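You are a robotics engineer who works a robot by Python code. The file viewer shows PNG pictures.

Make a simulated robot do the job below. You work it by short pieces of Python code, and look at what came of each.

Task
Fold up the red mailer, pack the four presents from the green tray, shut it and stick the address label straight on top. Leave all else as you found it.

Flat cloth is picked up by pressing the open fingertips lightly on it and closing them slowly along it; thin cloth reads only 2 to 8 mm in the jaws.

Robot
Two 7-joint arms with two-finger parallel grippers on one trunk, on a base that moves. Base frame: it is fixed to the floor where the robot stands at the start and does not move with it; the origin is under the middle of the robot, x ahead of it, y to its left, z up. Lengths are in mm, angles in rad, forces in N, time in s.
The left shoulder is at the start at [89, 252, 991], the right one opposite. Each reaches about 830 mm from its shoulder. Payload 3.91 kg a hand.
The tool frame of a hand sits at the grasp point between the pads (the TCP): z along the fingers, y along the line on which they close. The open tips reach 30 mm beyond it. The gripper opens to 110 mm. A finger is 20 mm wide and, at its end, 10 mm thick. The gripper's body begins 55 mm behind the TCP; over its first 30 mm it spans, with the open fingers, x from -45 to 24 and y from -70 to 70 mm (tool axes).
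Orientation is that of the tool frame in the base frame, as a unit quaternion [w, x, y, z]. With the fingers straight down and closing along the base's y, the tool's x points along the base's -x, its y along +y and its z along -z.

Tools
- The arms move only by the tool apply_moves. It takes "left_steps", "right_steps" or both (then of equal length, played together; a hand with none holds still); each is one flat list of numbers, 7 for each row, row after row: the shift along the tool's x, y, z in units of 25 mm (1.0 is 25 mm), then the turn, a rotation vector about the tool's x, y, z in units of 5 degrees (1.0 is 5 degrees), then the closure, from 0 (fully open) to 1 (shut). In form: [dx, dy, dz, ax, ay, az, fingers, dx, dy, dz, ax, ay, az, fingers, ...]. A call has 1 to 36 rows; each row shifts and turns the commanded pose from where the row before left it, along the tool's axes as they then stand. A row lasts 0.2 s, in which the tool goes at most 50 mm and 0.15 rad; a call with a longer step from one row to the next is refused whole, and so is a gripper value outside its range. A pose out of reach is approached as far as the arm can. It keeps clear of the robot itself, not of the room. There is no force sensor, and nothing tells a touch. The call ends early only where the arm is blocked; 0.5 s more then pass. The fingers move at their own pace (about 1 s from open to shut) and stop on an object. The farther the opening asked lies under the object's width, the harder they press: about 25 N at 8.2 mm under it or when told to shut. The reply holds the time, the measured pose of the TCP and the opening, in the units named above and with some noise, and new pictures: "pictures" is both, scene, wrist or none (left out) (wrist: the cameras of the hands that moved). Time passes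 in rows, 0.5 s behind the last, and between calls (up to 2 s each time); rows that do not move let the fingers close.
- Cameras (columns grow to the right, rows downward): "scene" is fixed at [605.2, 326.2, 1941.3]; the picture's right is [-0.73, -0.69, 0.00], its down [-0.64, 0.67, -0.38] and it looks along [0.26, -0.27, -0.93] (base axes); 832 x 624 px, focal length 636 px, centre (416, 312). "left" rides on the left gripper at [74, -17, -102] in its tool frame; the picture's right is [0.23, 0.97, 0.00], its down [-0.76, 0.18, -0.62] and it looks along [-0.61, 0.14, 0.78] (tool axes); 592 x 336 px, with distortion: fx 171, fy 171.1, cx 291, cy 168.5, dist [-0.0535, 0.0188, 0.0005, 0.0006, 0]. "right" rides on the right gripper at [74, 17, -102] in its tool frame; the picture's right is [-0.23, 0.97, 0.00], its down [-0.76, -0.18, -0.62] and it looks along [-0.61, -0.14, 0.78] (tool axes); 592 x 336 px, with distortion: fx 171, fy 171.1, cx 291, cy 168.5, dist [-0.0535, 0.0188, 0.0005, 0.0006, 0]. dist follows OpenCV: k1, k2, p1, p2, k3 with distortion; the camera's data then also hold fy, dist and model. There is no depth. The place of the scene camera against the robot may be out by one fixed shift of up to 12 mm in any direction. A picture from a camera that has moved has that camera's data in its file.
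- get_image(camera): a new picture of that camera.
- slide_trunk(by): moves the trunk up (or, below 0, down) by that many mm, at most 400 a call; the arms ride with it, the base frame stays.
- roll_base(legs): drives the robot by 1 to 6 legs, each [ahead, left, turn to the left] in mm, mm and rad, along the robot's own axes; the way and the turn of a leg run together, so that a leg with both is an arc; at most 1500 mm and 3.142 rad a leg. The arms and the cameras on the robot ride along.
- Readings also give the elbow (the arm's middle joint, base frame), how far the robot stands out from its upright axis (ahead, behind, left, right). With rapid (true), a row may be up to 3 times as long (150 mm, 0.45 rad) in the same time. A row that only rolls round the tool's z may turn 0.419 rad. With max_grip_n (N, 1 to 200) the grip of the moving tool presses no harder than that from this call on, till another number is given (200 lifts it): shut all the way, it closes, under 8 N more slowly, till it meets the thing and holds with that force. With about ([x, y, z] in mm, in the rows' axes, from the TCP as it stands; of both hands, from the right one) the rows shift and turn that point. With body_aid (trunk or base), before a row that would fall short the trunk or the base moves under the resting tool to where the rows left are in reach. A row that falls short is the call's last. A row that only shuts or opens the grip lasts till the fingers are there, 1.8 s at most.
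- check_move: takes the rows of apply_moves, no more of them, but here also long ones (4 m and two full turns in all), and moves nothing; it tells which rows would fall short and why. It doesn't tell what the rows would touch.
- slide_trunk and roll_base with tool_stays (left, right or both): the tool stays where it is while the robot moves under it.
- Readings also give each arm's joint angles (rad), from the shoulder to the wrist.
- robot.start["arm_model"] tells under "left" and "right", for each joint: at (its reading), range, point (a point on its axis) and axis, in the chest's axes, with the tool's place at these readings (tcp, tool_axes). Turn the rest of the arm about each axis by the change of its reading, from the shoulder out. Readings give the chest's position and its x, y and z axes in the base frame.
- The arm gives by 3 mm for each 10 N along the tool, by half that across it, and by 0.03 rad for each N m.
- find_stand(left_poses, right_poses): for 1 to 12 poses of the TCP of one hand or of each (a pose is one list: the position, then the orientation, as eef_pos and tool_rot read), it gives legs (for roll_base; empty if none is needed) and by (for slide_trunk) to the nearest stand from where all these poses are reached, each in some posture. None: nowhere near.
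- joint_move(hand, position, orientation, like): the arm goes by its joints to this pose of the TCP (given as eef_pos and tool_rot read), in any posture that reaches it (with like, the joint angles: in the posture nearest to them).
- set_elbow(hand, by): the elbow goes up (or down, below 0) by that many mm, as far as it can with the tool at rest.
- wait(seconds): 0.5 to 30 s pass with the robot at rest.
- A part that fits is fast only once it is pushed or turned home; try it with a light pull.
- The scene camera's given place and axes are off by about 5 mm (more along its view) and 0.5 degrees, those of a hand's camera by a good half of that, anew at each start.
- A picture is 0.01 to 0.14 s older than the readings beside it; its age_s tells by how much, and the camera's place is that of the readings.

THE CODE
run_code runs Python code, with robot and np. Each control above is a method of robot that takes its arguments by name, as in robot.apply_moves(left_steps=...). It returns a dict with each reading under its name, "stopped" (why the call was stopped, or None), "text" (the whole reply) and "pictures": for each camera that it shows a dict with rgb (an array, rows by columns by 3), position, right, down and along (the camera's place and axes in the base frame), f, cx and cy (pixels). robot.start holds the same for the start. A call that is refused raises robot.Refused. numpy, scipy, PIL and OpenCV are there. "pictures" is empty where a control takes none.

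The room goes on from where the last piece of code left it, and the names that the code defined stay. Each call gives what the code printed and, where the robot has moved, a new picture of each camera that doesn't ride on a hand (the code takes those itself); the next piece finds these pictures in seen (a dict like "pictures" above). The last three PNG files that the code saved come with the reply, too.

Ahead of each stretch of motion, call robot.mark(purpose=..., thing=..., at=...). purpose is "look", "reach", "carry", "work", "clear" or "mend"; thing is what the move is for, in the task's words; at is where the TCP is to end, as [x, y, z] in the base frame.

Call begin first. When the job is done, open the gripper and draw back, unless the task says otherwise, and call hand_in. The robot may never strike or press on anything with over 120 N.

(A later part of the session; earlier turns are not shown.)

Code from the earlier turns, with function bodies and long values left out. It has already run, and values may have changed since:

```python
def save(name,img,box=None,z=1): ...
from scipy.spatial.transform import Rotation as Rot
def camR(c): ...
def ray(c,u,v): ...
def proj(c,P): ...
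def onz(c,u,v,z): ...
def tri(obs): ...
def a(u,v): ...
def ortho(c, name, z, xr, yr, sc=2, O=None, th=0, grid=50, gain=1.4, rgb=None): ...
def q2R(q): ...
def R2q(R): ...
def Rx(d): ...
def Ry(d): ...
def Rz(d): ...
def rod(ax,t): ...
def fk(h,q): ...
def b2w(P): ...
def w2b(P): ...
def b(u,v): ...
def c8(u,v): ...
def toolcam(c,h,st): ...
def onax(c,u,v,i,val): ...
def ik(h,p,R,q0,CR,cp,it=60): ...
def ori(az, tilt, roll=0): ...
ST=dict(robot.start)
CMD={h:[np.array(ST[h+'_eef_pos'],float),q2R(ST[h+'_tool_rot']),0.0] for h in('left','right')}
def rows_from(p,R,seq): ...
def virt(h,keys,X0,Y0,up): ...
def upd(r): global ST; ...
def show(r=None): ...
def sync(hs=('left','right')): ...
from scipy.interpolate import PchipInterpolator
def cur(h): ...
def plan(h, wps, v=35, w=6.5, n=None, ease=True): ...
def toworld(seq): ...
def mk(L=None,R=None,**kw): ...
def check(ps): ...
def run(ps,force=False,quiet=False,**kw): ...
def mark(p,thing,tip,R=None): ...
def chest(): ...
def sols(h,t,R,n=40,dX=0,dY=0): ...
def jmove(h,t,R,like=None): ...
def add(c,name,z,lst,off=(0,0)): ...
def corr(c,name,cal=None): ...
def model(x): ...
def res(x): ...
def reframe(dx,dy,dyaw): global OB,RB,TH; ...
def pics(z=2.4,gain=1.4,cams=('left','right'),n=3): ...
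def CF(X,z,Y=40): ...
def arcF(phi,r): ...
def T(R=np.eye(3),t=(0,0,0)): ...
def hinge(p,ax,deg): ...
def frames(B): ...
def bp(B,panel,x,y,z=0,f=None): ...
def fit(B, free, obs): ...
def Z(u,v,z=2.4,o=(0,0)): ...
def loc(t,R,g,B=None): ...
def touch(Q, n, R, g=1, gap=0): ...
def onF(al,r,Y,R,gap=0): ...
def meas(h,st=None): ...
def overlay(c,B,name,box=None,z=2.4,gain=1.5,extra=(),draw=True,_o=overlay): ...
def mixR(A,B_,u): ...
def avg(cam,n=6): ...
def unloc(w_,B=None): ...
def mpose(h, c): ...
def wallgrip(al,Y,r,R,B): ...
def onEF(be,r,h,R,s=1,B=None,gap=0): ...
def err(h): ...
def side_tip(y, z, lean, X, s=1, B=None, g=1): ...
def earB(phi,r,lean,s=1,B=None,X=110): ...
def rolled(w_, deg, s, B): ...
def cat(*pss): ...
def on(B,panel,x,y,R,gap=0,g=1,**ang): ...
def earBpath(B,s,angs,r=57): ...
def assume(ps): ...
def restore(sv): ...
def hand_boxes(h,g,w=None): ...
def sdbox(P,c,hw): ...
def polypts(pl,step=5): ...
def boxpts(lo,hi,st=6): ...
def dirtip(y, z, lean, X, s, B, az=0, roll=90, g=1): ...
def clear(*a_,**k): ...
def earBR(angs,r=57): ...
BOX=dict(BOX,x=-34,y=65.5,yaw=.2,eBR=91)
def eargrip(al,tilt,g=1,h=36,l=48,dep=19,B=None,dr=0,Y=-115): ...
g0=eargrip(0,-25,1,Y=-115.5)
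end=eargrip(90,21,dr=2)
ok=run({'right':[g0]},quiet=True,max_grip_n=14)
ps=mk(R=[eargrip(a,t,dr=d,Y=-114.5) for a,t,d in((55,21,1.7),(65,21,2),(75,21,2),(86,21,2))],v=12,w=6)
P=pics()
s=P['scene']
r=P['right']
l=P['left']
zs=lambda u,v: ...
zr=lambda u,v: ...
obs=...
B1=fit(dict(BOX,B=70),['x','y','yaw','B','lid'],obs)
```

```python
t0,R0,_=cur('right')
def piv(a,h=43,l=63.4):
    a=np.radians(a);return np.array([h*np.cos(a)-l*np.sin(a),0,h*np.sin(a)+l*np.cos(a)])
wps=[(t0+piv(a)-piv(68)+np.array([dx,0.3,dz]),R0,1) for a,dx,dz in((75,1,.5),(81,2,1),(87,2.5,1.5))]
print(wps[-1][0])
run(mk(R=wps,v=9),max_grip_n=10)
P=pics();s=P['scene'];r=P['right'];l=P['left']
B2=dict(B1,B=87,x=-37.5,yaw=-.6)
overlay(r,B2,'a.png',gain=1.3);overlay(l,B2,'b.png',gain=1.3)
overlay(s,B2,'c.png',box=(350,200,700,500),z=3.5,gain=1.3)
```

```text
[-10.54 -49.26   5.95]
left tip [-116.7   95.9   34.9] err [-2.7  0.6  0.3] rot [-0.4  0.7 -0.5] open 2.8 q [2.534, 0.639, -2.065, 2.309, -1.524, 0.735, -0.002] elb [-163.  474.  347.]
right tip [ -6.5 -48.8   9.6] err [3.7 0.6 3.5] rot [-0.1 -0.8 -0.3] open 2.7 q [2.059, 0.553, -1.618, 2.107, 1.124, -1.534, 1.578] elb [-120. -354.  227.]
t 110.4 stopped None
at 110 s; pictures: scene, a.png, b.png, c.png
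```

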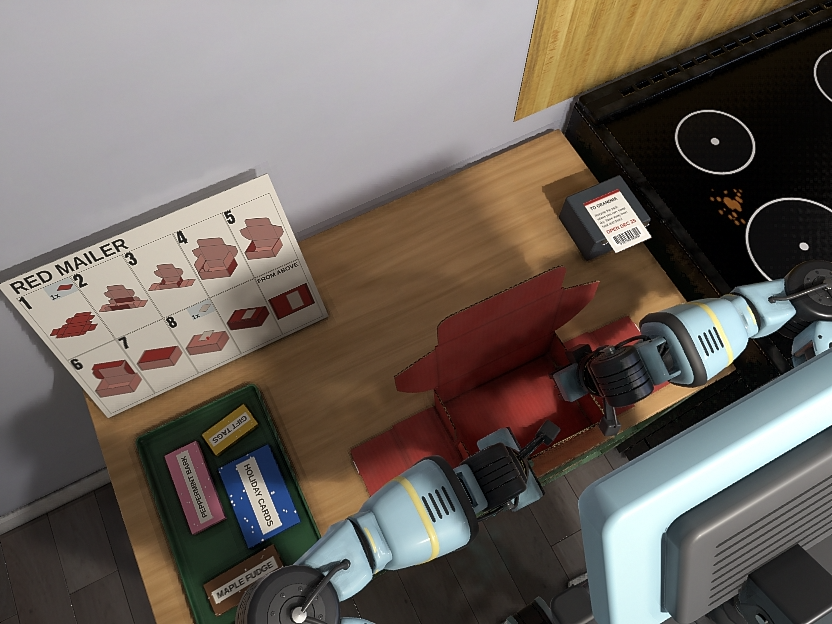

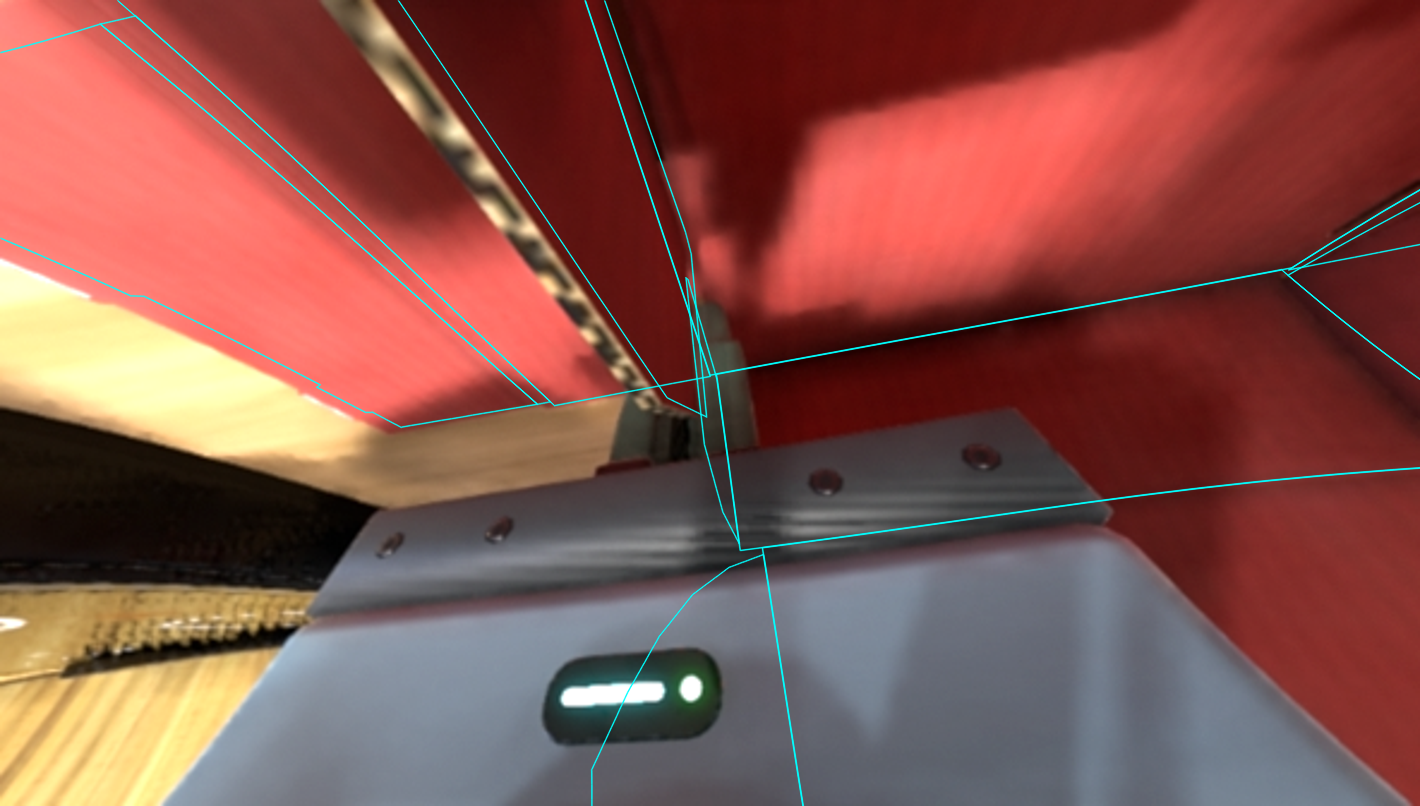

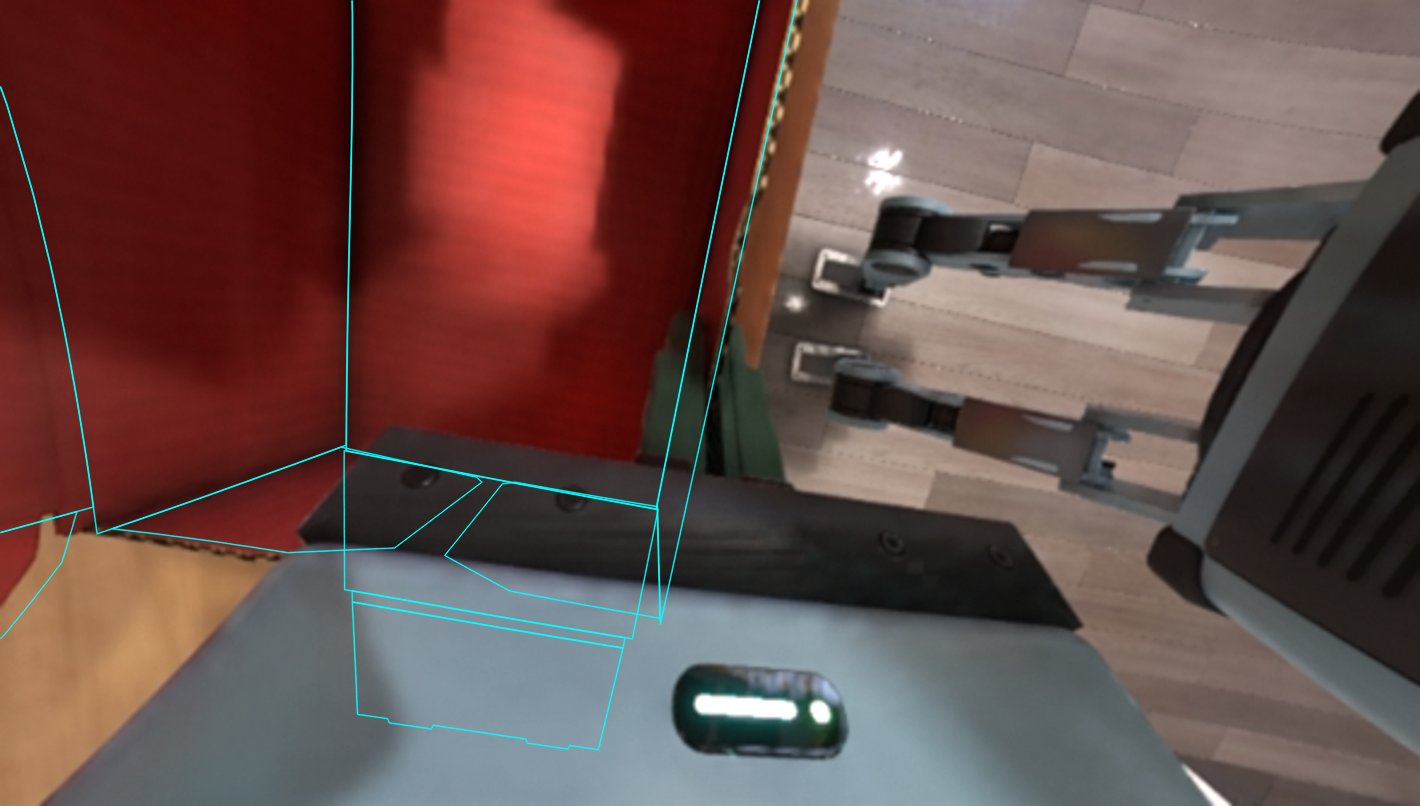

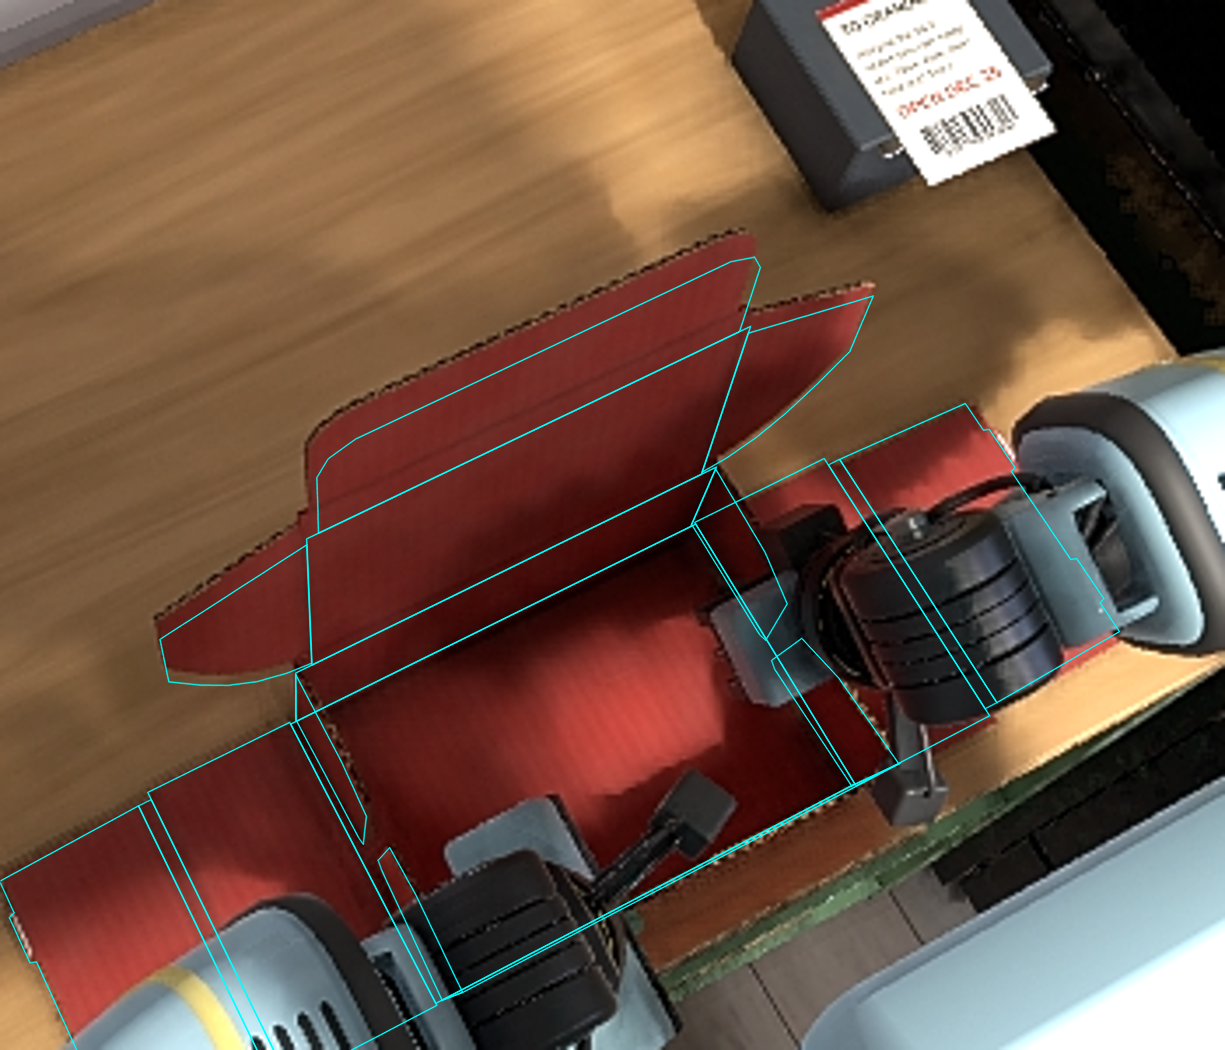

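```python
zs=lambda u,v:Z(u,v,3.5,(350,200))
obs=[(s,'lid',(303,106.5),zs(297,513)),(s,'lid',(303,-106.5),zs(748,308)),(s,'B',(154.5,115),zs(293,661)),(s,'iR',(70,-280.5),zs(975,404)),(s,'iL',(70,280.5),zs(0,885)),(s,'wL',(272,176),zs(153,619)),(s,'wR',(272,-176),zs(874,284)),
(r,'floor',(76,115),zr(1280,274)),(r,'iR',(70,-280.5),zr(393,432)),(l,'floor',(76,115),zr(346,448)),(l,'B',(154.5,115),zr(55,532))]
B2=fit(dict(B2,B=81),['x','y','yaw','B','lid'],obs)
overlay(r,B2,'a.png',box=(200,60,380,230),z=6,gain=2.2,draw=False)
overlay(r,B2,'b.png',box=(200,60,380,230),z=6,gain=2.2)
print(clear('right',meas('right')+(0.975,),B2))
print(unloc(meas('right')+(1,),B2)[0])
```

```text
{'x': -38.3, 'y': 64.6, 'yaw': -1.1, 'B': 79.8, 'lid': 4.8} res [1.6 1.9 2.4 1.8 2.1 0.6 2.4 1.5 3.1 1.9 3.7]
[('tip+', 'table', 6.1), ('tip-', 'table', 6.1), ('tip+', 'floor', 3.1), ('tip-', 'floor', 3.0), ('cam', 'F', 10.1), ('tip+', 'eBR', 0.9), ('fin+', 'eBR', 0.6), ('car+', 'eBR', 4.7), ('tip-', 'eBR', -1.8), ('fin-', 'eBR', -1.4), ('car-', 'eBR', 4.7), ('fin+', 'eFR', 8.1), ('car+', 'eFR', 3.8), ('fin-', 'eFR', 9.2), ('car-', 'eFR', 3.8), ('body', 'eFR', 5.3), ('tip+', 'oR', 6.5), ('tip-', 'oR', 3.0)]
[  34.03 -112.74    9.64]
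at 110 s; pictures: a.png, b.png
```

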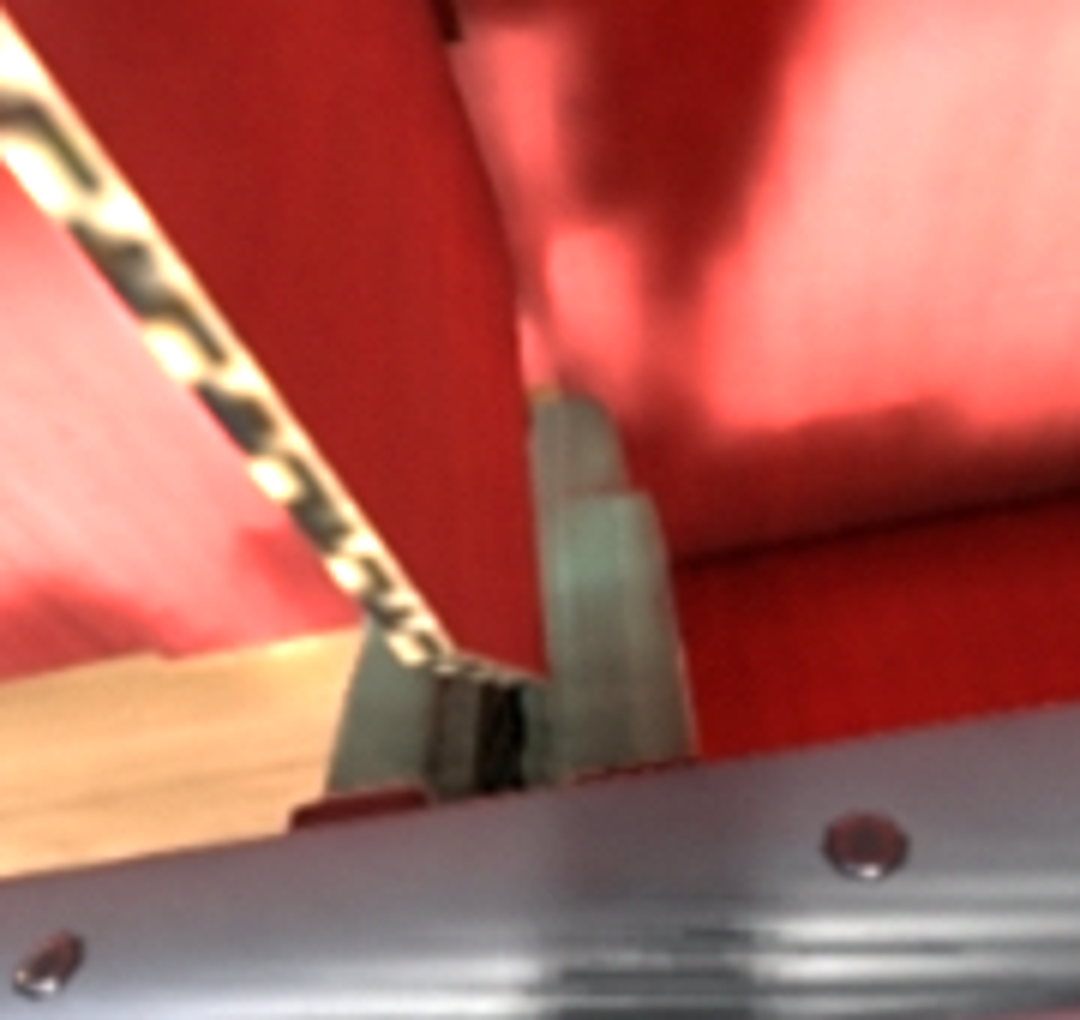

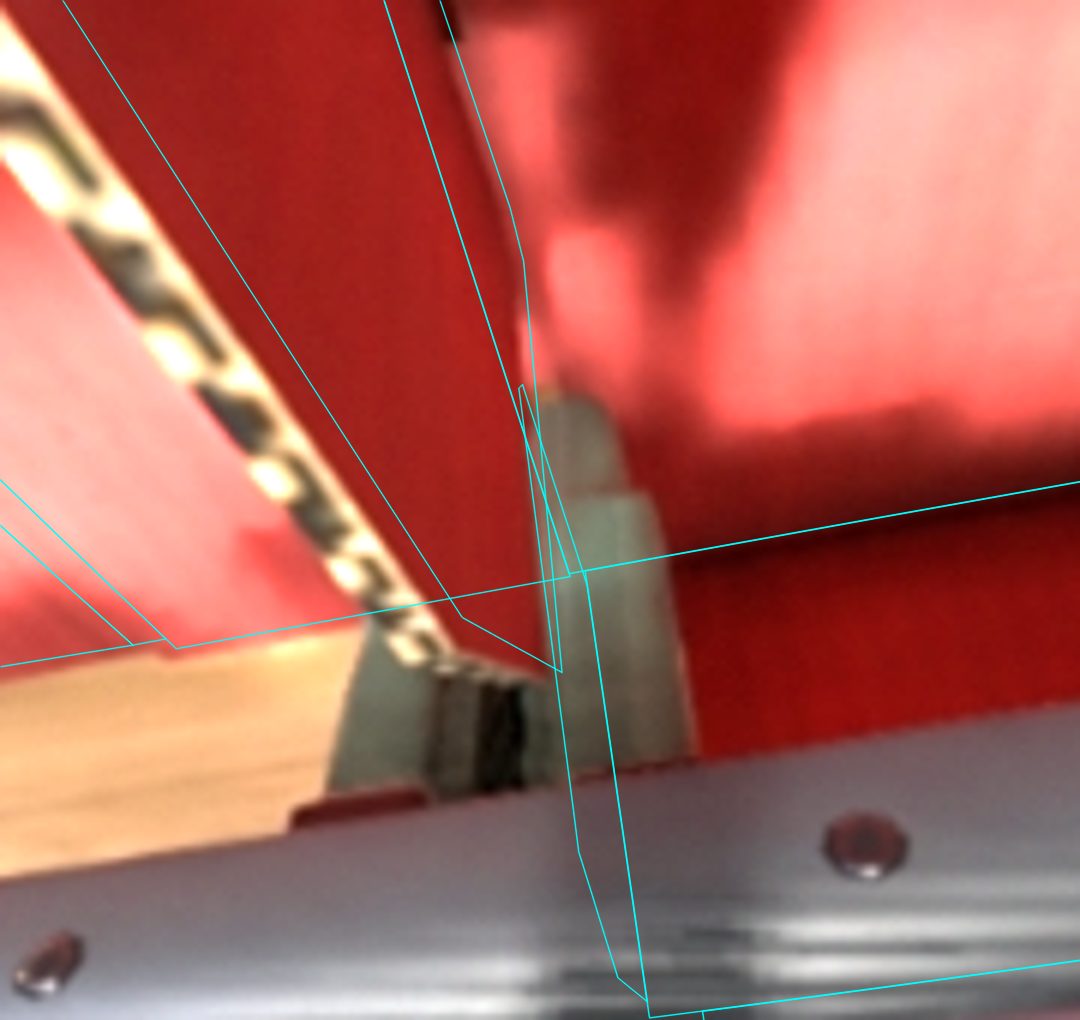

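```python
P=pics(n=4);s=P['scene'];r=P['right'];l=P['left']
overlay(l,B2,'a.png',box=(0,120,170,260),z=7,gain=2.6)
overlay(s,B2,'b.png',box=(380,320,500,470),z=7,gain=2.0)
overlay(r,B2,'c.png',box=(440,40,592,260),z=5,gain=2.6)
show()
```

```text
left tip [-116.7   95.9   34.9] err [-2.7  0.6  0.3] rot [-0.4  0.7 -0.5] open 2.8 q [2.534, 0.639, -2.065, 2.309, -1.524, 0.735, -0.002] elb [-163.  474.  347.]
right tip [ -6.5 -48.8   9.6] err [3.7 0.6 3.5] rot [-0.1 -0.8 -0.3] open 2.7 q [2.059, 0.553, -1.618, 2.107, 1.124, -1.534, 1.578] elb [-120. -354.  227.]
t 110.4 stopped None
at 110 s; pictures: a.png, b.png, c.png
```

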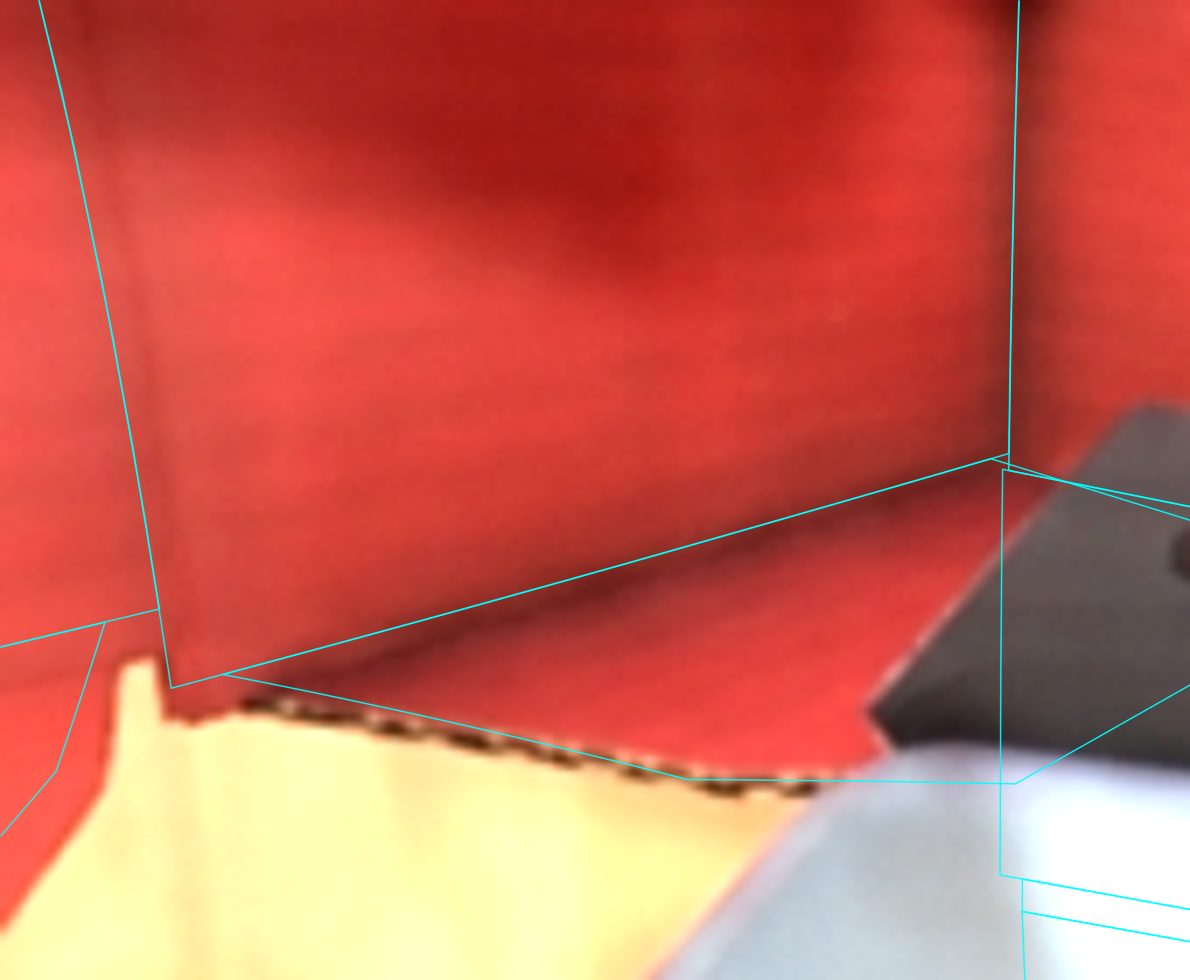

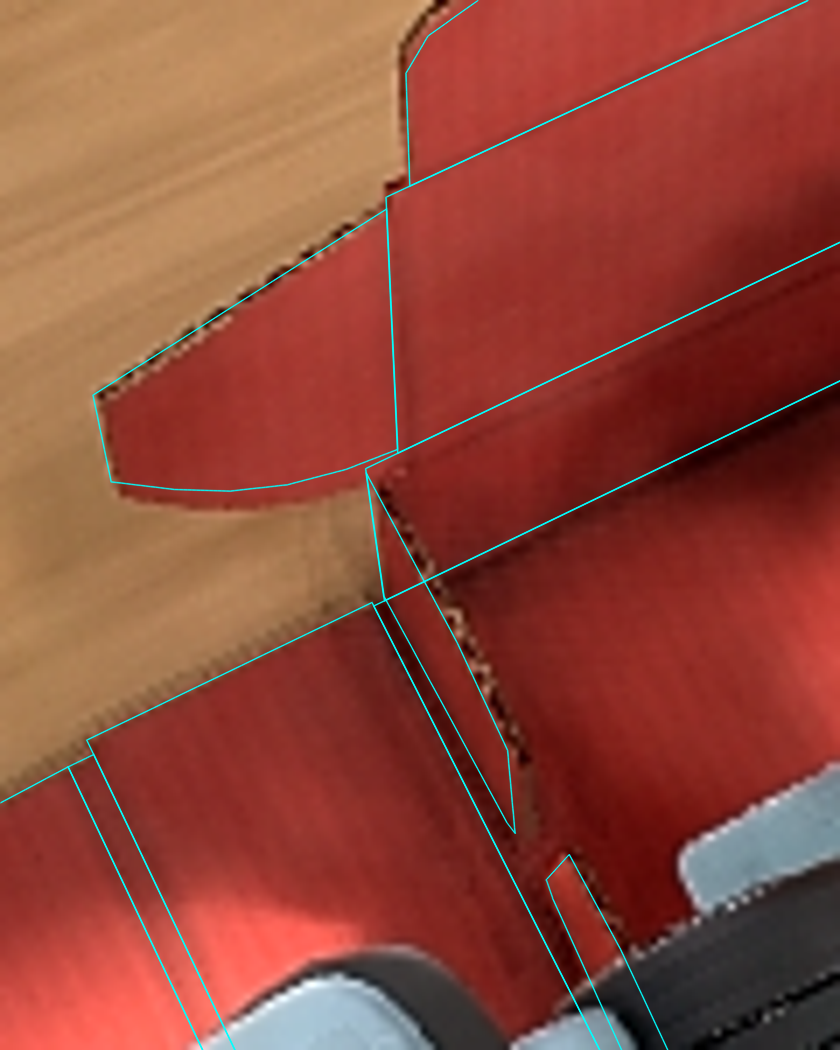

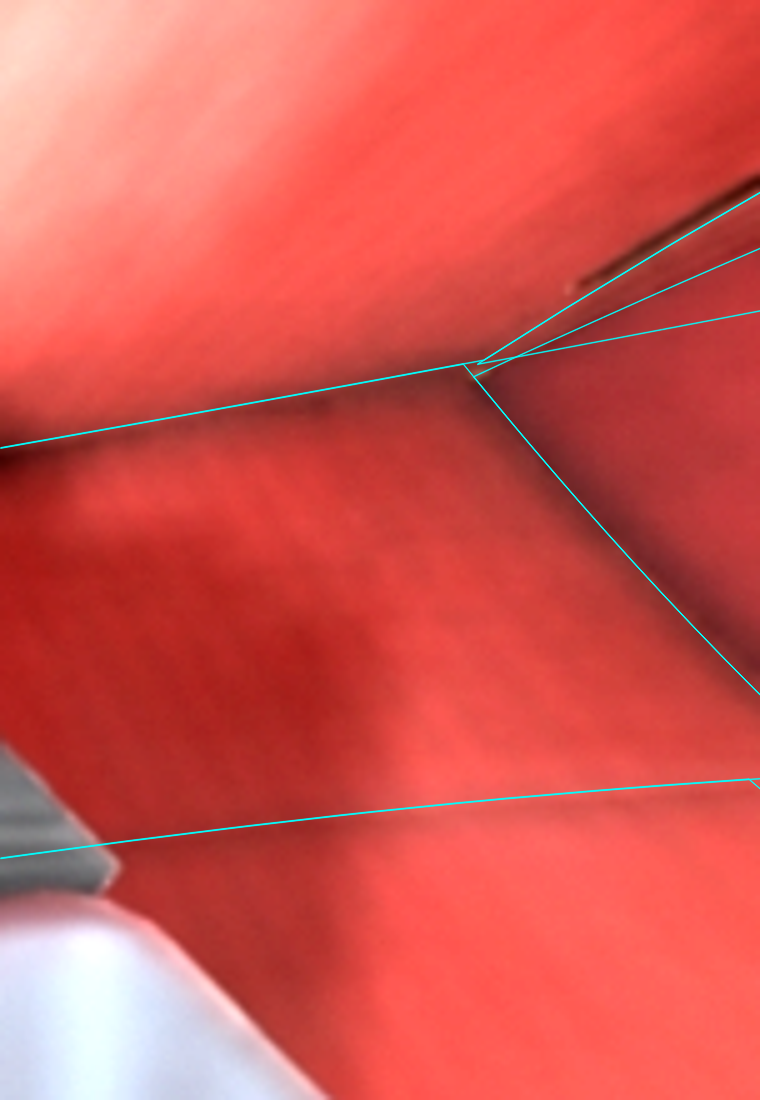

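```python
BOX=dict(B2,B=83.5,lid=0,x=-38.0,y=65.5,yaw=-0.7,F=86,eFR=92,eBL=91,eBR=91.5)
def boxroll(B,deg,s):
    a=np.radians(deg);d=Rz(B['yaw'])@np.array([0,-s*118*(1-np.cos(a)),0])
    n='R' if s>0 else 'L';b=dict(B,roll=deg*s,z=118*np.sin(a),x=B['x']+d[0],y=B['y']+d[1])
    if B['o'+n]<20: b['o'+n]=deg
    return b
def chain(o,phi,d,off=1.5):
    # point on the outside of the inner wall, d from its crease, in (y,z) of the floor frame
    u=lambda a:np.array([np.cos(np.radians(a)),np.sin(np.radians(a))])
    return np.array([118,1.6])+79*u(o)+7*u(o+phi/2)+d*u(o+phi)+off*u(o+phi-90)
def outerpt(o,a):
    u=lambda a:np.array([np.cos(np.radians(a)),np.sin(np.radians(a))])
    return np.array([118,1.6])+a*u(o)+1.5*u(o-90)
def sidepose(o,phi,lam,w,s,B,X=5,do=53,di=43):
    # upper finger lies against the outside of the inner wall
    c=np.array([-np.cos(np.radians(lam)),np.sin(np.radians(lam))]);dv=np.array([-np.sin(np.radians(lam)),-np.cos(np.radians(lam))]);th=o+phi;e=90-lam
    if th<=e: t=chain(o,phi,76.5)+(76.5-do)*dv-(w/2+10)*c
    elif th<=e+90: t=chain(o,phi,do)-(w/2+10)*c
    else: t=chain(o,phi,di)-(w/2)*c
    return loc([X,s*t[0],t[1]],ori(-90*s,lam,0),1-w/110,B)
def twopose(o,phi,s,B,X=5,di=43,a=36,extra=0):
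    A=outerpt(o,a);C=chain(o,phi,di);v=C-A;w=np.linalg.norm(v);lam=np.degrees(np.arctan2(v[1],-v[0]));t=(A+C)/2
    return loc([X,s*t[0],t[1]],ori(-90*s,lam,0),1-(w+extra)/110,B),lam,w
for o,phi in((75,75),(83,83),(90,92),(90,110),(90,135),(90,160),(90,180)):
    p,lam,w=twopose(o,phi,1,BOX);Bm=dict(BOX,oL=o,sL=phi/2,iL=phi/2)
    print(o,phi,p[0].round(1),round(lam,1),round(w,1),clear('left',p,Bm,lim=8))
BR=dict(boxroll(BOX,10,1),oL=-3,sL=-.5,iL=-.5)
E=bp(BR,'iL',5,280.5,-1.5);print('edge',E)
lam=45;RL=Rz(BOX['yaw'])@ori(-90,lam,0);cv=-RL[:,1] if RL[2,1]<0 else RL[:,1]
entry=(E+23.5*RL[:,2]-14*cv,RL,1);pre=(entry[0]-42*RL[:,2],RL,1)
print(entry[0],pre[0],clear('left',entry,BR,lim=20),clear('left',pre,BR,lim=20))
tL,RL0,_=cur('left');tR,RR0,_=cur('right')
Lw=[(tL+[-2,0,0],RL0,.8),(tL+[-2,22,58],RL0,.8),(np.array([-85,215,125.]),mixR(RL0,RL,.45),.9),(np.array([-45,335,110.]),mixR(RL0,RL,.9),1),pre]
pl=plan('left',Lw,v=36,w=8);N=len(pl);print(N)
hold=(tR+[3,0,1],RR0,1)
rolls=np.clip((np.arange(N)-(N-7))/6,0,1);rolls=10*(3*rolls**2-2*rolls**3)
pr=[rolled(hold,a,1,BOX) for a in rolls]
for i in range(N):
    Bm=dict(boxroll(BOX,rolls[i],1),oL=-min(3,rolls[i]))
    print(i,pl[i][0].round(0),round(pl[i][2],2),round(rolls[i],1),clear('left',pl[i],Bm,lim=12),[c for c in clear('right',pr[i],Bm,lim=10) if c[1] in('table','stove','disp','label') and c[0][:3]!='tip'])
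ps1={'left':pl,'right':pr};print(check(ps1))
sv={h:list(CMD[h]) for h in CMD};assume(ps1)
W2=[entry,sidepose(18,18,46,0,1,BOX),sidepose(39,35,54,22,1,BOX),sidepose(60,55,63,55,1,BOX)]+[twopose(o,p,1,BOX)[0] for o,p in((76,76),(90,92),(90,135),(90,180))]
print([w[0].round(0) for w in W2]);ps2=mk(L=W2);print(check(ps2));restore(sv)
```

```text
75 75 [-31.6 179.5  71.6] 67.5 77.1 [('tip+', 'oL', 0.3), ('tip-', 'iL', 0.3)]
83 83 [-31.7 168.5  67.4] 55.5 73.4 [('tip+', 'oL', 0.3), ('tip-', 'iL', 0.3)]
90 92 [-31.8 160.2  61.5] 44.0 68.9 [('tip+', 'eBL', 4.3), ('tip+', 'eFL', 5.9), ('tip+', 'oL', 0.3), ('tip-', 'iL', 0.3)]
90 110 [-31.8 160.9  54.5] 35.0 58.8 [('tip+', 'eBL', 4.3), ('tip+', 'eFL', 5.9), ('tip+', 'oL', 0.3), ('tip-', 'iL', 0.3)]
90 135 [-31.8 165.2  45.8] 22.5 42.7 [('tip+', 'eBL', 4.3), ('tip+', 'eFL', 5.9), ('tip+', 'oL', 0.3), ('tip-', 'iL', 0.3)]
90 160 [-31.7 172.7  39.8] 10.0 24.9 [('tip+', 'eBL', 4.3), ('tip+', 'eFL', 5.9), ('tip+', 'oL', 0.2), ('fin+', 'oL', 4.7), ('fin+', 'sL', 7.4), ('fin-', 'sL', 7.4), ('tip-', 'iL', 0.2), ('fin-', 'iL', 4.7)]
90 180 [-31.6 179.9  37.6] -0.0 10.0 [('tip+', 'eBL', 4.2), ('fin+', 'eBL', 4.2), ('tip-', 'eBL', 2.8), ('fin-', 'eBL', 2.8), ('tip+', 'eFL', 5.9), ('fin+', 'eFL', 6.7), ('tip-', 'eFL', 2.4), ('fin-', 'eFL', 3.8), ('tip+', 'oL', -0.0), ('fin+', 'oL', -0.0), ('tip-', 'oL', 7.0), ('fin-', 'oL', 7.0), ('fin+', 'sL', -0.0), ('fin-', 'sL', 0.0), ('tip+', 'iL', 7.0), ('fin+', 'iL', 7.0), ('tip-', 'iL', -0.0), ('fin-', 'iL', 0.0)]
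edge [-29.63 341.44  59.51]
[-29.71 334.72  32.99] [-29.35 364.42  62.69] [('body', 'tray', 18.6), ('tip+', 'iL', 13.7), ('fin+', 'iL', 13.9), ('tip-', 'iL', 3.7), ('fin-', 'iL', 1.1)] [('tip-', 'iL', 16.8)]
17
0 [-115.   95.   34.] 0.87 0.0 [('tip+', 'F', 5.2), ('fin+', 'F', 5.6), ('tip-', 'F', 6.2), ('fin-', 'F', 5.8), ('box', 'F', 9.3)] []
1 [-116.  100.   51.] 0.8 0.0 [('tip+', 'F', 8.0), ('fin+', 'F', 8.4), ('tip-', 'F', 10.5), ('fin-', 'F', 10.4)] []
2 [-116.  115.   89.] 0.8 0.0 [('tip+', 'F', 7.1)] []
3 [-115.  129.  101.] 0.81 0.0 [] []
4 [-111.  145.  109.] 0.83 0.0 [] []
5 [-105.  162.  116.] 0.85 0.0 [] []
6 [-98. 180. 121.] 0.87 0.0 [] []
7 [-90. 199. 124.] 0.89 0.0 [] []
8 [-84. 219. 125.] 0.9 0.0 [] []
9 [-77. 239. 124.] 0.92 0.0 [] []
10 [-71. 262. 123.] 0.94 0.0 [] []
11 [-64. 284. 120.] 0.96 0.7 [] []
12 [-56. 306. 117.] 0.97 2.6 [] []
13 [-48. 327. 112.] 0.99 5.0 [] []
14 [-40. 345. 101.] 1.0 7.4 [] []
15 [-33. 358.  78.] 1.0 9.3 [] []
16 [-29. 364.  63.] 1.0 10.0 [] []
every row is in reach
[array([-30., 335.,  33.]), array([-30., 318.,  49.]), array([-30., 277.,  91.]), array([-31., 219.,  92.]), array([-32., 178.,  71.]), array([-32., 160.,  62.]), array([-32., 165.,  46.]), array([-32., 180.,  38.])]
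every row is in reach
at 110 s; pictures: scene
```

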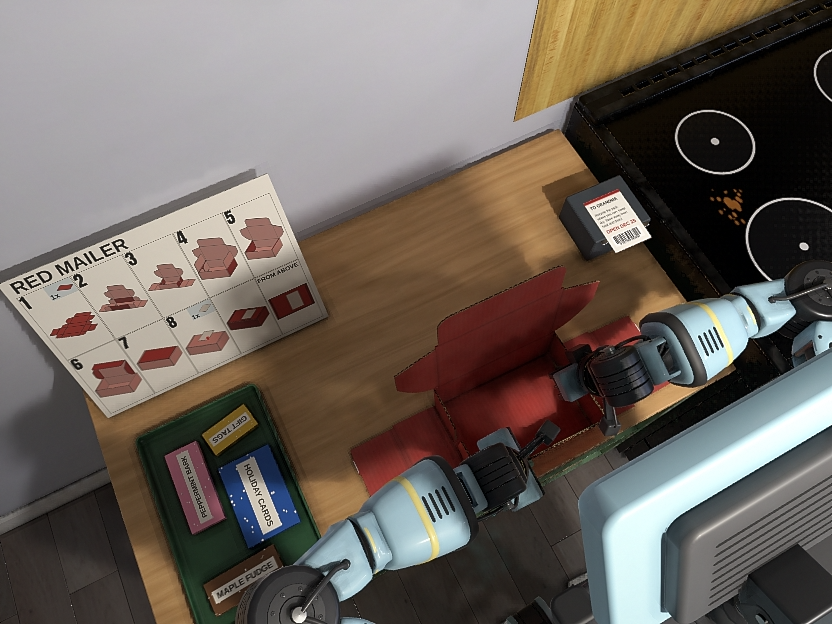

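```python
def quant(p,g0):
    # opening changes of under 3 mm are merged into larger ones
    G=[x[2] for x in p];out=[];g=g0
    for i,v in enumerate(G):
        nxt=G[i+1] if i+1<len(G) else v
        if abs(v-g)*110>=3.3: g=nxt if abs(nxt-v)*110<3.3 and (i+2>=len(G) or abs(G[i+2]-nxt)<1e-6) else v
        out.append(g)
    return [(a,b,float(c)) for (a,b,_),c in zip(p,out)]
pl2=[(tL,RL0,.8)]+[(a,b,.8 if i<5 else 1) for i,(a,b,c) in enumerate(pl)]
pr2=[(tR,RR0,1)]+pr
mark('reach','left side wall of the red mailer',pre[0],pre[1])
run({'left':pl2,'right':pr2},max_grip_n=200)
P=pics();s=P['scene'];r=P['right'];l=P['left']
overlay(l,BR,'a.png',gain=1.4);overlay(r,BR,'b.png',gain=1.4)
overlay(s,BR,'c.png',box=(320,230,700,530),z=3.3,gain=1.4)
```

```text
left tip [-30.1 363.7  62.2] err [-0.9 -0.5 -0.7] rot [-0.5 -0.1  0.5] open 0.0 q [2.271, 1.335, -1.854, 1.749, -0.771, 1.204, -2.948] elb [-322.  612.  251.]
right tip [ -8.2 -50.6  10.3] err [-0.8  0.1  2.8] rot [-0.4 -0.3  0.5] open 2.5 q [1.997, 0.67, -1.562, 2.152, 1.108, -1.381, 1.546] elb [-144. -387.  217.]
t 114.7 stopped None
at 115 s; pictures: scene, a.png, b.png, c.png
```

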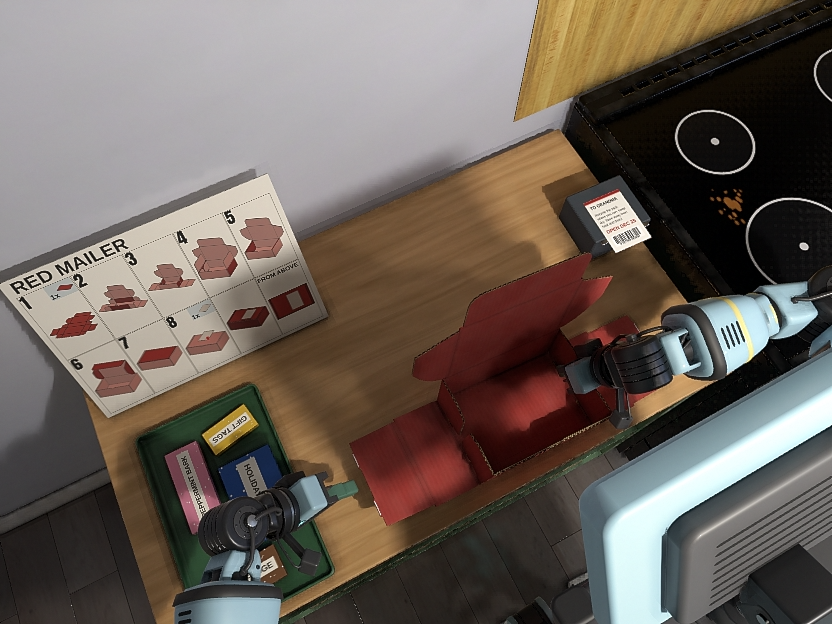

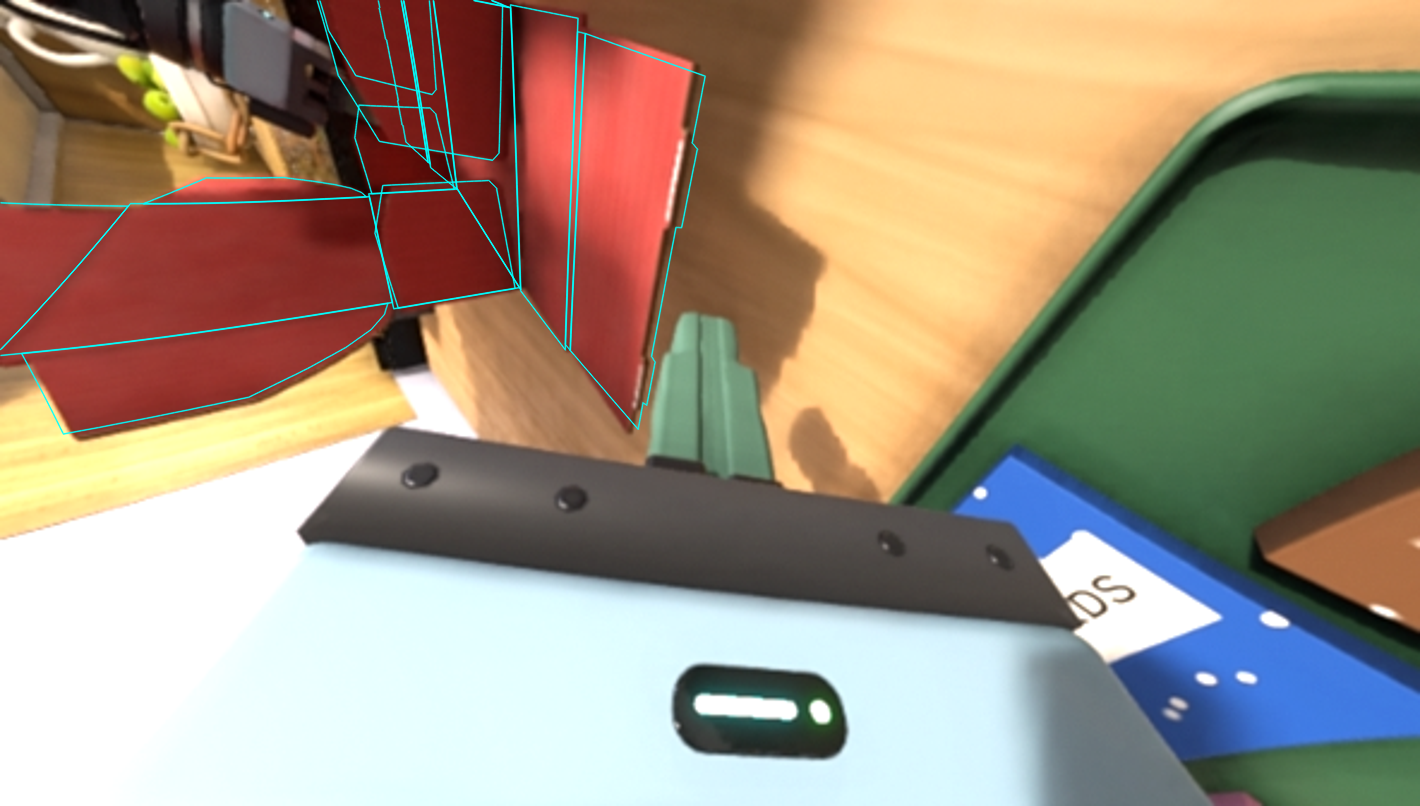

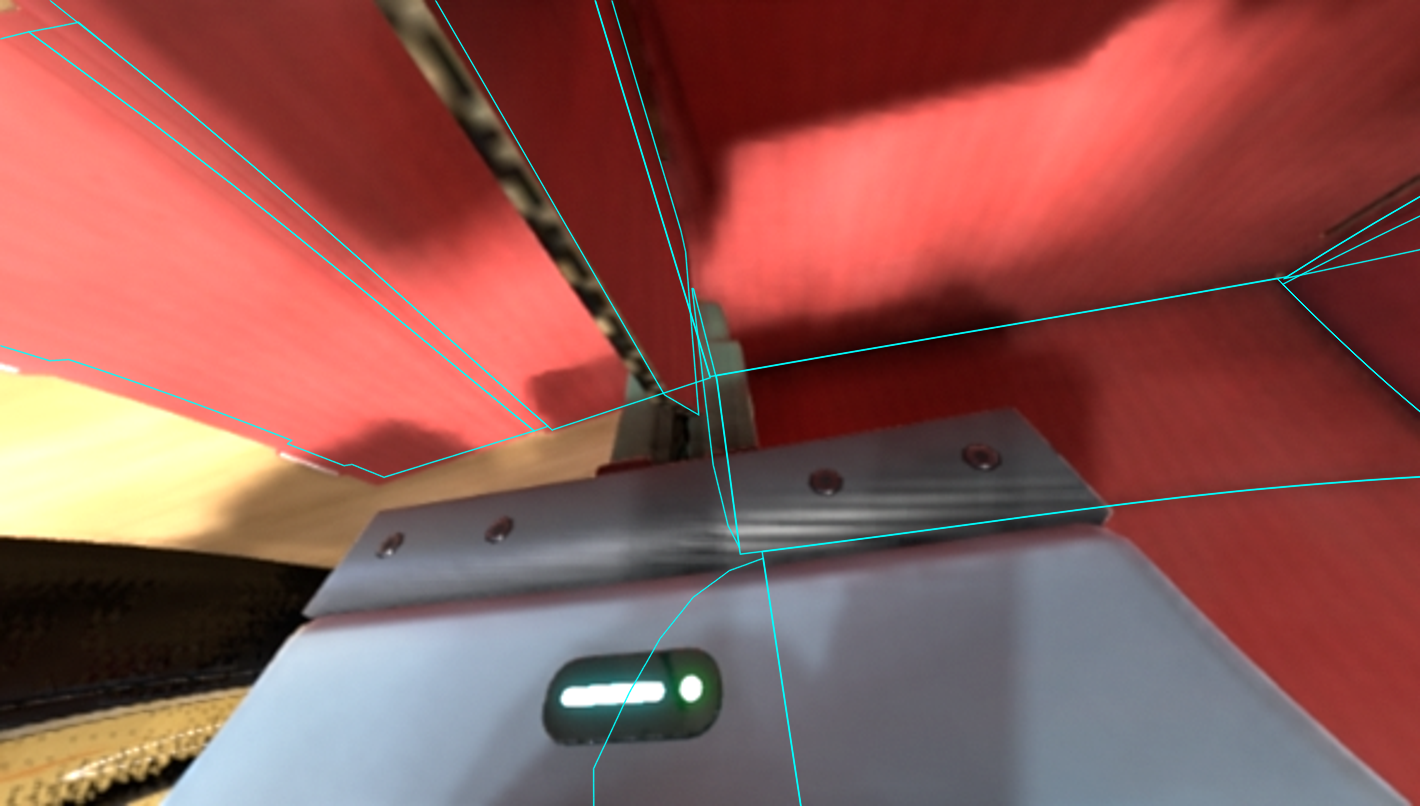

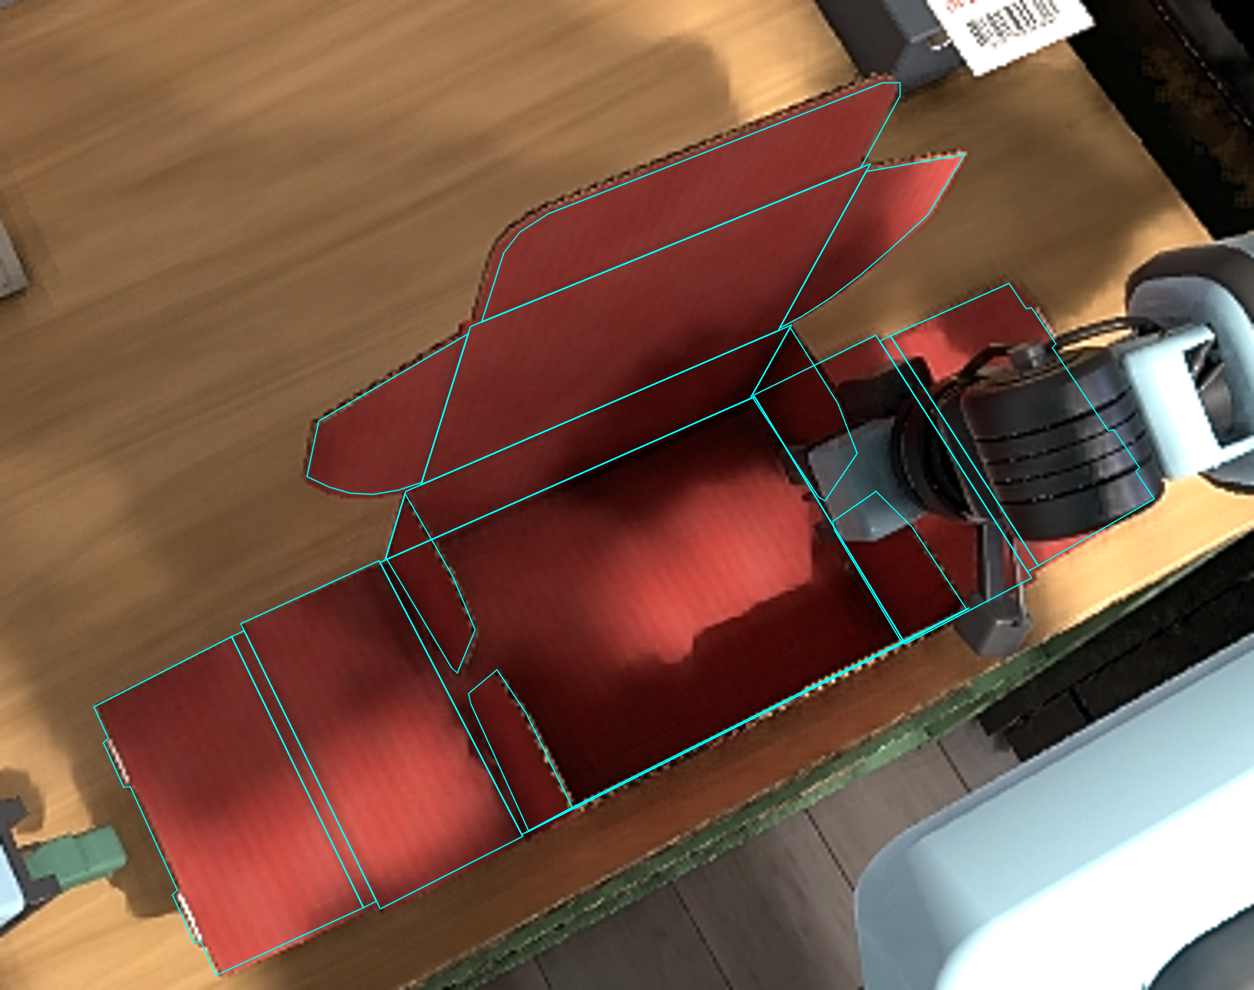

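```python
zs=lambda u,v:Z(u,v,3.3,(320,230))
obs=[(l,'iL',(-70,280.5),zr(694,62)),(l,'iL',(70,280.5),zr(631,432)),(l,'floor',(77,118),zr(520,290)),(l,'oL',(-77,197),zr(585,16)),(l,'B',(154.5,115),zr(393,309)),(l,'wL',(272,176),zr(76,439)),
(s,'iL',(-70,280.5),zs(216,976)),(s,'iL',(70,280.5),zs(94,705)),(s,'oL',(77,197),zs(240,623)),(s,'oL',(-77,197),zs(381,909)),(s,'F',(-154.4,115),zs(575,812)),(s,'iR',(70,-280.5),zs(1010,283)),(s,'lid',(303,106.5),zs(464,326)),(s,'wR',(272,-176),zs(966,152))]
Bf=fit(BR,['x','y','yaw','oL','iL','F','B','lid'],obs)
print(bp(Bf,'iL',5,280.5,-1.5))
BOX=dict(BOX,x=Bf['x'],y=Bf['y']+118*(1-np.cos(np.radians(10))),yaw=Bf['yaw'],F=Bf['F'],B=Bf['B'])
print(BOX['x'],BOX['y'],BOX['yaw'])
def raise_path(s,B,r0,X=5,o0=-1,N=15):
    # rows of (roll, hand pose, outer angle, fold) from first touch to the outer wall upright
    K=np.array([[0,r0,o0,0,45+r0,0],[2.5,r0/2,16,16,54,0],[5.5,0,39,35,54,22],[8.5,0,60,55,62,55],[11,0,76,76,66,76.5]])
    f=PchipInterpolator(K[:,0],K[:,1:]);out=[]
    for u in range(12):
        ro,o,ph,lam,w=f(u);p=sidepose(o,ph,lam,w,s,B,X) if u<11 else twopose(o,ph,s,B,X)[0]
        out.append((ro,rolled(p,ro,s,B),o,ph))
    for o,ph in((82,82),(87,87),(89.5,92)): out.append((0,twopose(o,ph,s,B,X)[0],o,ph))
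    return out
rp=raise_path(1,BOX,10)
first=rp[0][1];ent=(first[0]+[0,2,-4],first[1],1)
pl=plan('left',[ent],n=3)+[x[1] for x in rp[1:]];ros=[10]*3+[x[0] for x in rp[1:]]
pl=quant(pl,1)
pr=[rolled(hold,a,1,B0) for B0 in [dict(BOX,x=-38.0,y=65.5,yaw=-.7)] for a in ros]
prev=cur('left')
for i,p in enumerate(pl):
    o,ph=(-1,0) if i<3 else rp[i-2][2:]
    Bm=dict(boxroll(BOX,ros[i],1),oL=o,sL=ph/2,iL=ph/2)
    print(i,p[0].round(0),round(110*(1-p[2])),round(np.linalg.norm(p[0]-30*p[1][:,2]-prev[0]+30*prev[1][:,2])),round(np.degrees(Rot.from_matrix(prev[1].T@p[1]).magnitude()),1),[c for c in clear('left',p,Bm,lim=8) if c[1] not in('iL',)]);prev=p
ps2={'left':pl,'right':pr};print(check(ps2))
```

```text
{'x': -39.3, 'y': 64.2, 'yaw': -0.7, 'oL': -4.6, 'iL': 6.5, 'F': 85.2, 'B': 82.8, 'lid': -0.8} res [2.2 0.7 0.4 0.3 0.5 1.7 0.5 0.6 1.4 1.1 0.1 0.8 1.7 1.7]
[-30.83 341.24  64.28]
-39.26310949006014 66.00104084259985 -0.7105837034007421
0 [-30. 355.  56.] 0 12 0.0 []
1 [-31. 340.  44.] 0 19 0.0 []
2 [-31. 333.  39.] 0 9 0.0 []
3 [-31. 327.  56.] 0 17 1.5 []
4 [-31. 319.  69.] 0 15 1.6 []
5 [-31. 308.  81.] 0 15 1.9 []
6 [-31. 298.  84.] 8 9 2.2 []
7 [-32. 285.  87.] 17 13 1.6 []
8 [-32. 269.  94.] 27 18 0.7 []
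9 [-32. 250.  97.] 38 18 2.8 []
10 [-32. 230.  95.] 50 19 3.5 []
11 [-32. 211.  90.] 60 20 2.2 [('tip+', 'oL', 7.3)]
12 [-33. 194.  82.] 69 19 1.7 [('tip+', 'oL', 4.9)]
13 [-33. 179.  71.] 77 19 1.3 [('tip+', 'oL', 0.3)]
14 [-33. 170.  68.] 77 10 9.0 [('tip+', 'oL', 1.6)]
15 [-33. 164.  65.] 69 9 7.5 [('tip+', 'eBL', 5.3), ('tip+', 'eFL', 7.1), ('tip+', 'oL', -0.9)]
16 [-33. 161.  62.] 69 5 5.0 [('tip+', 'eBL', 4.6), ('tip+', 'eFL', 6.3), ('tip+', 'oL', 0.3)]
every row is in reach
at 115 s; pictures: scene
```

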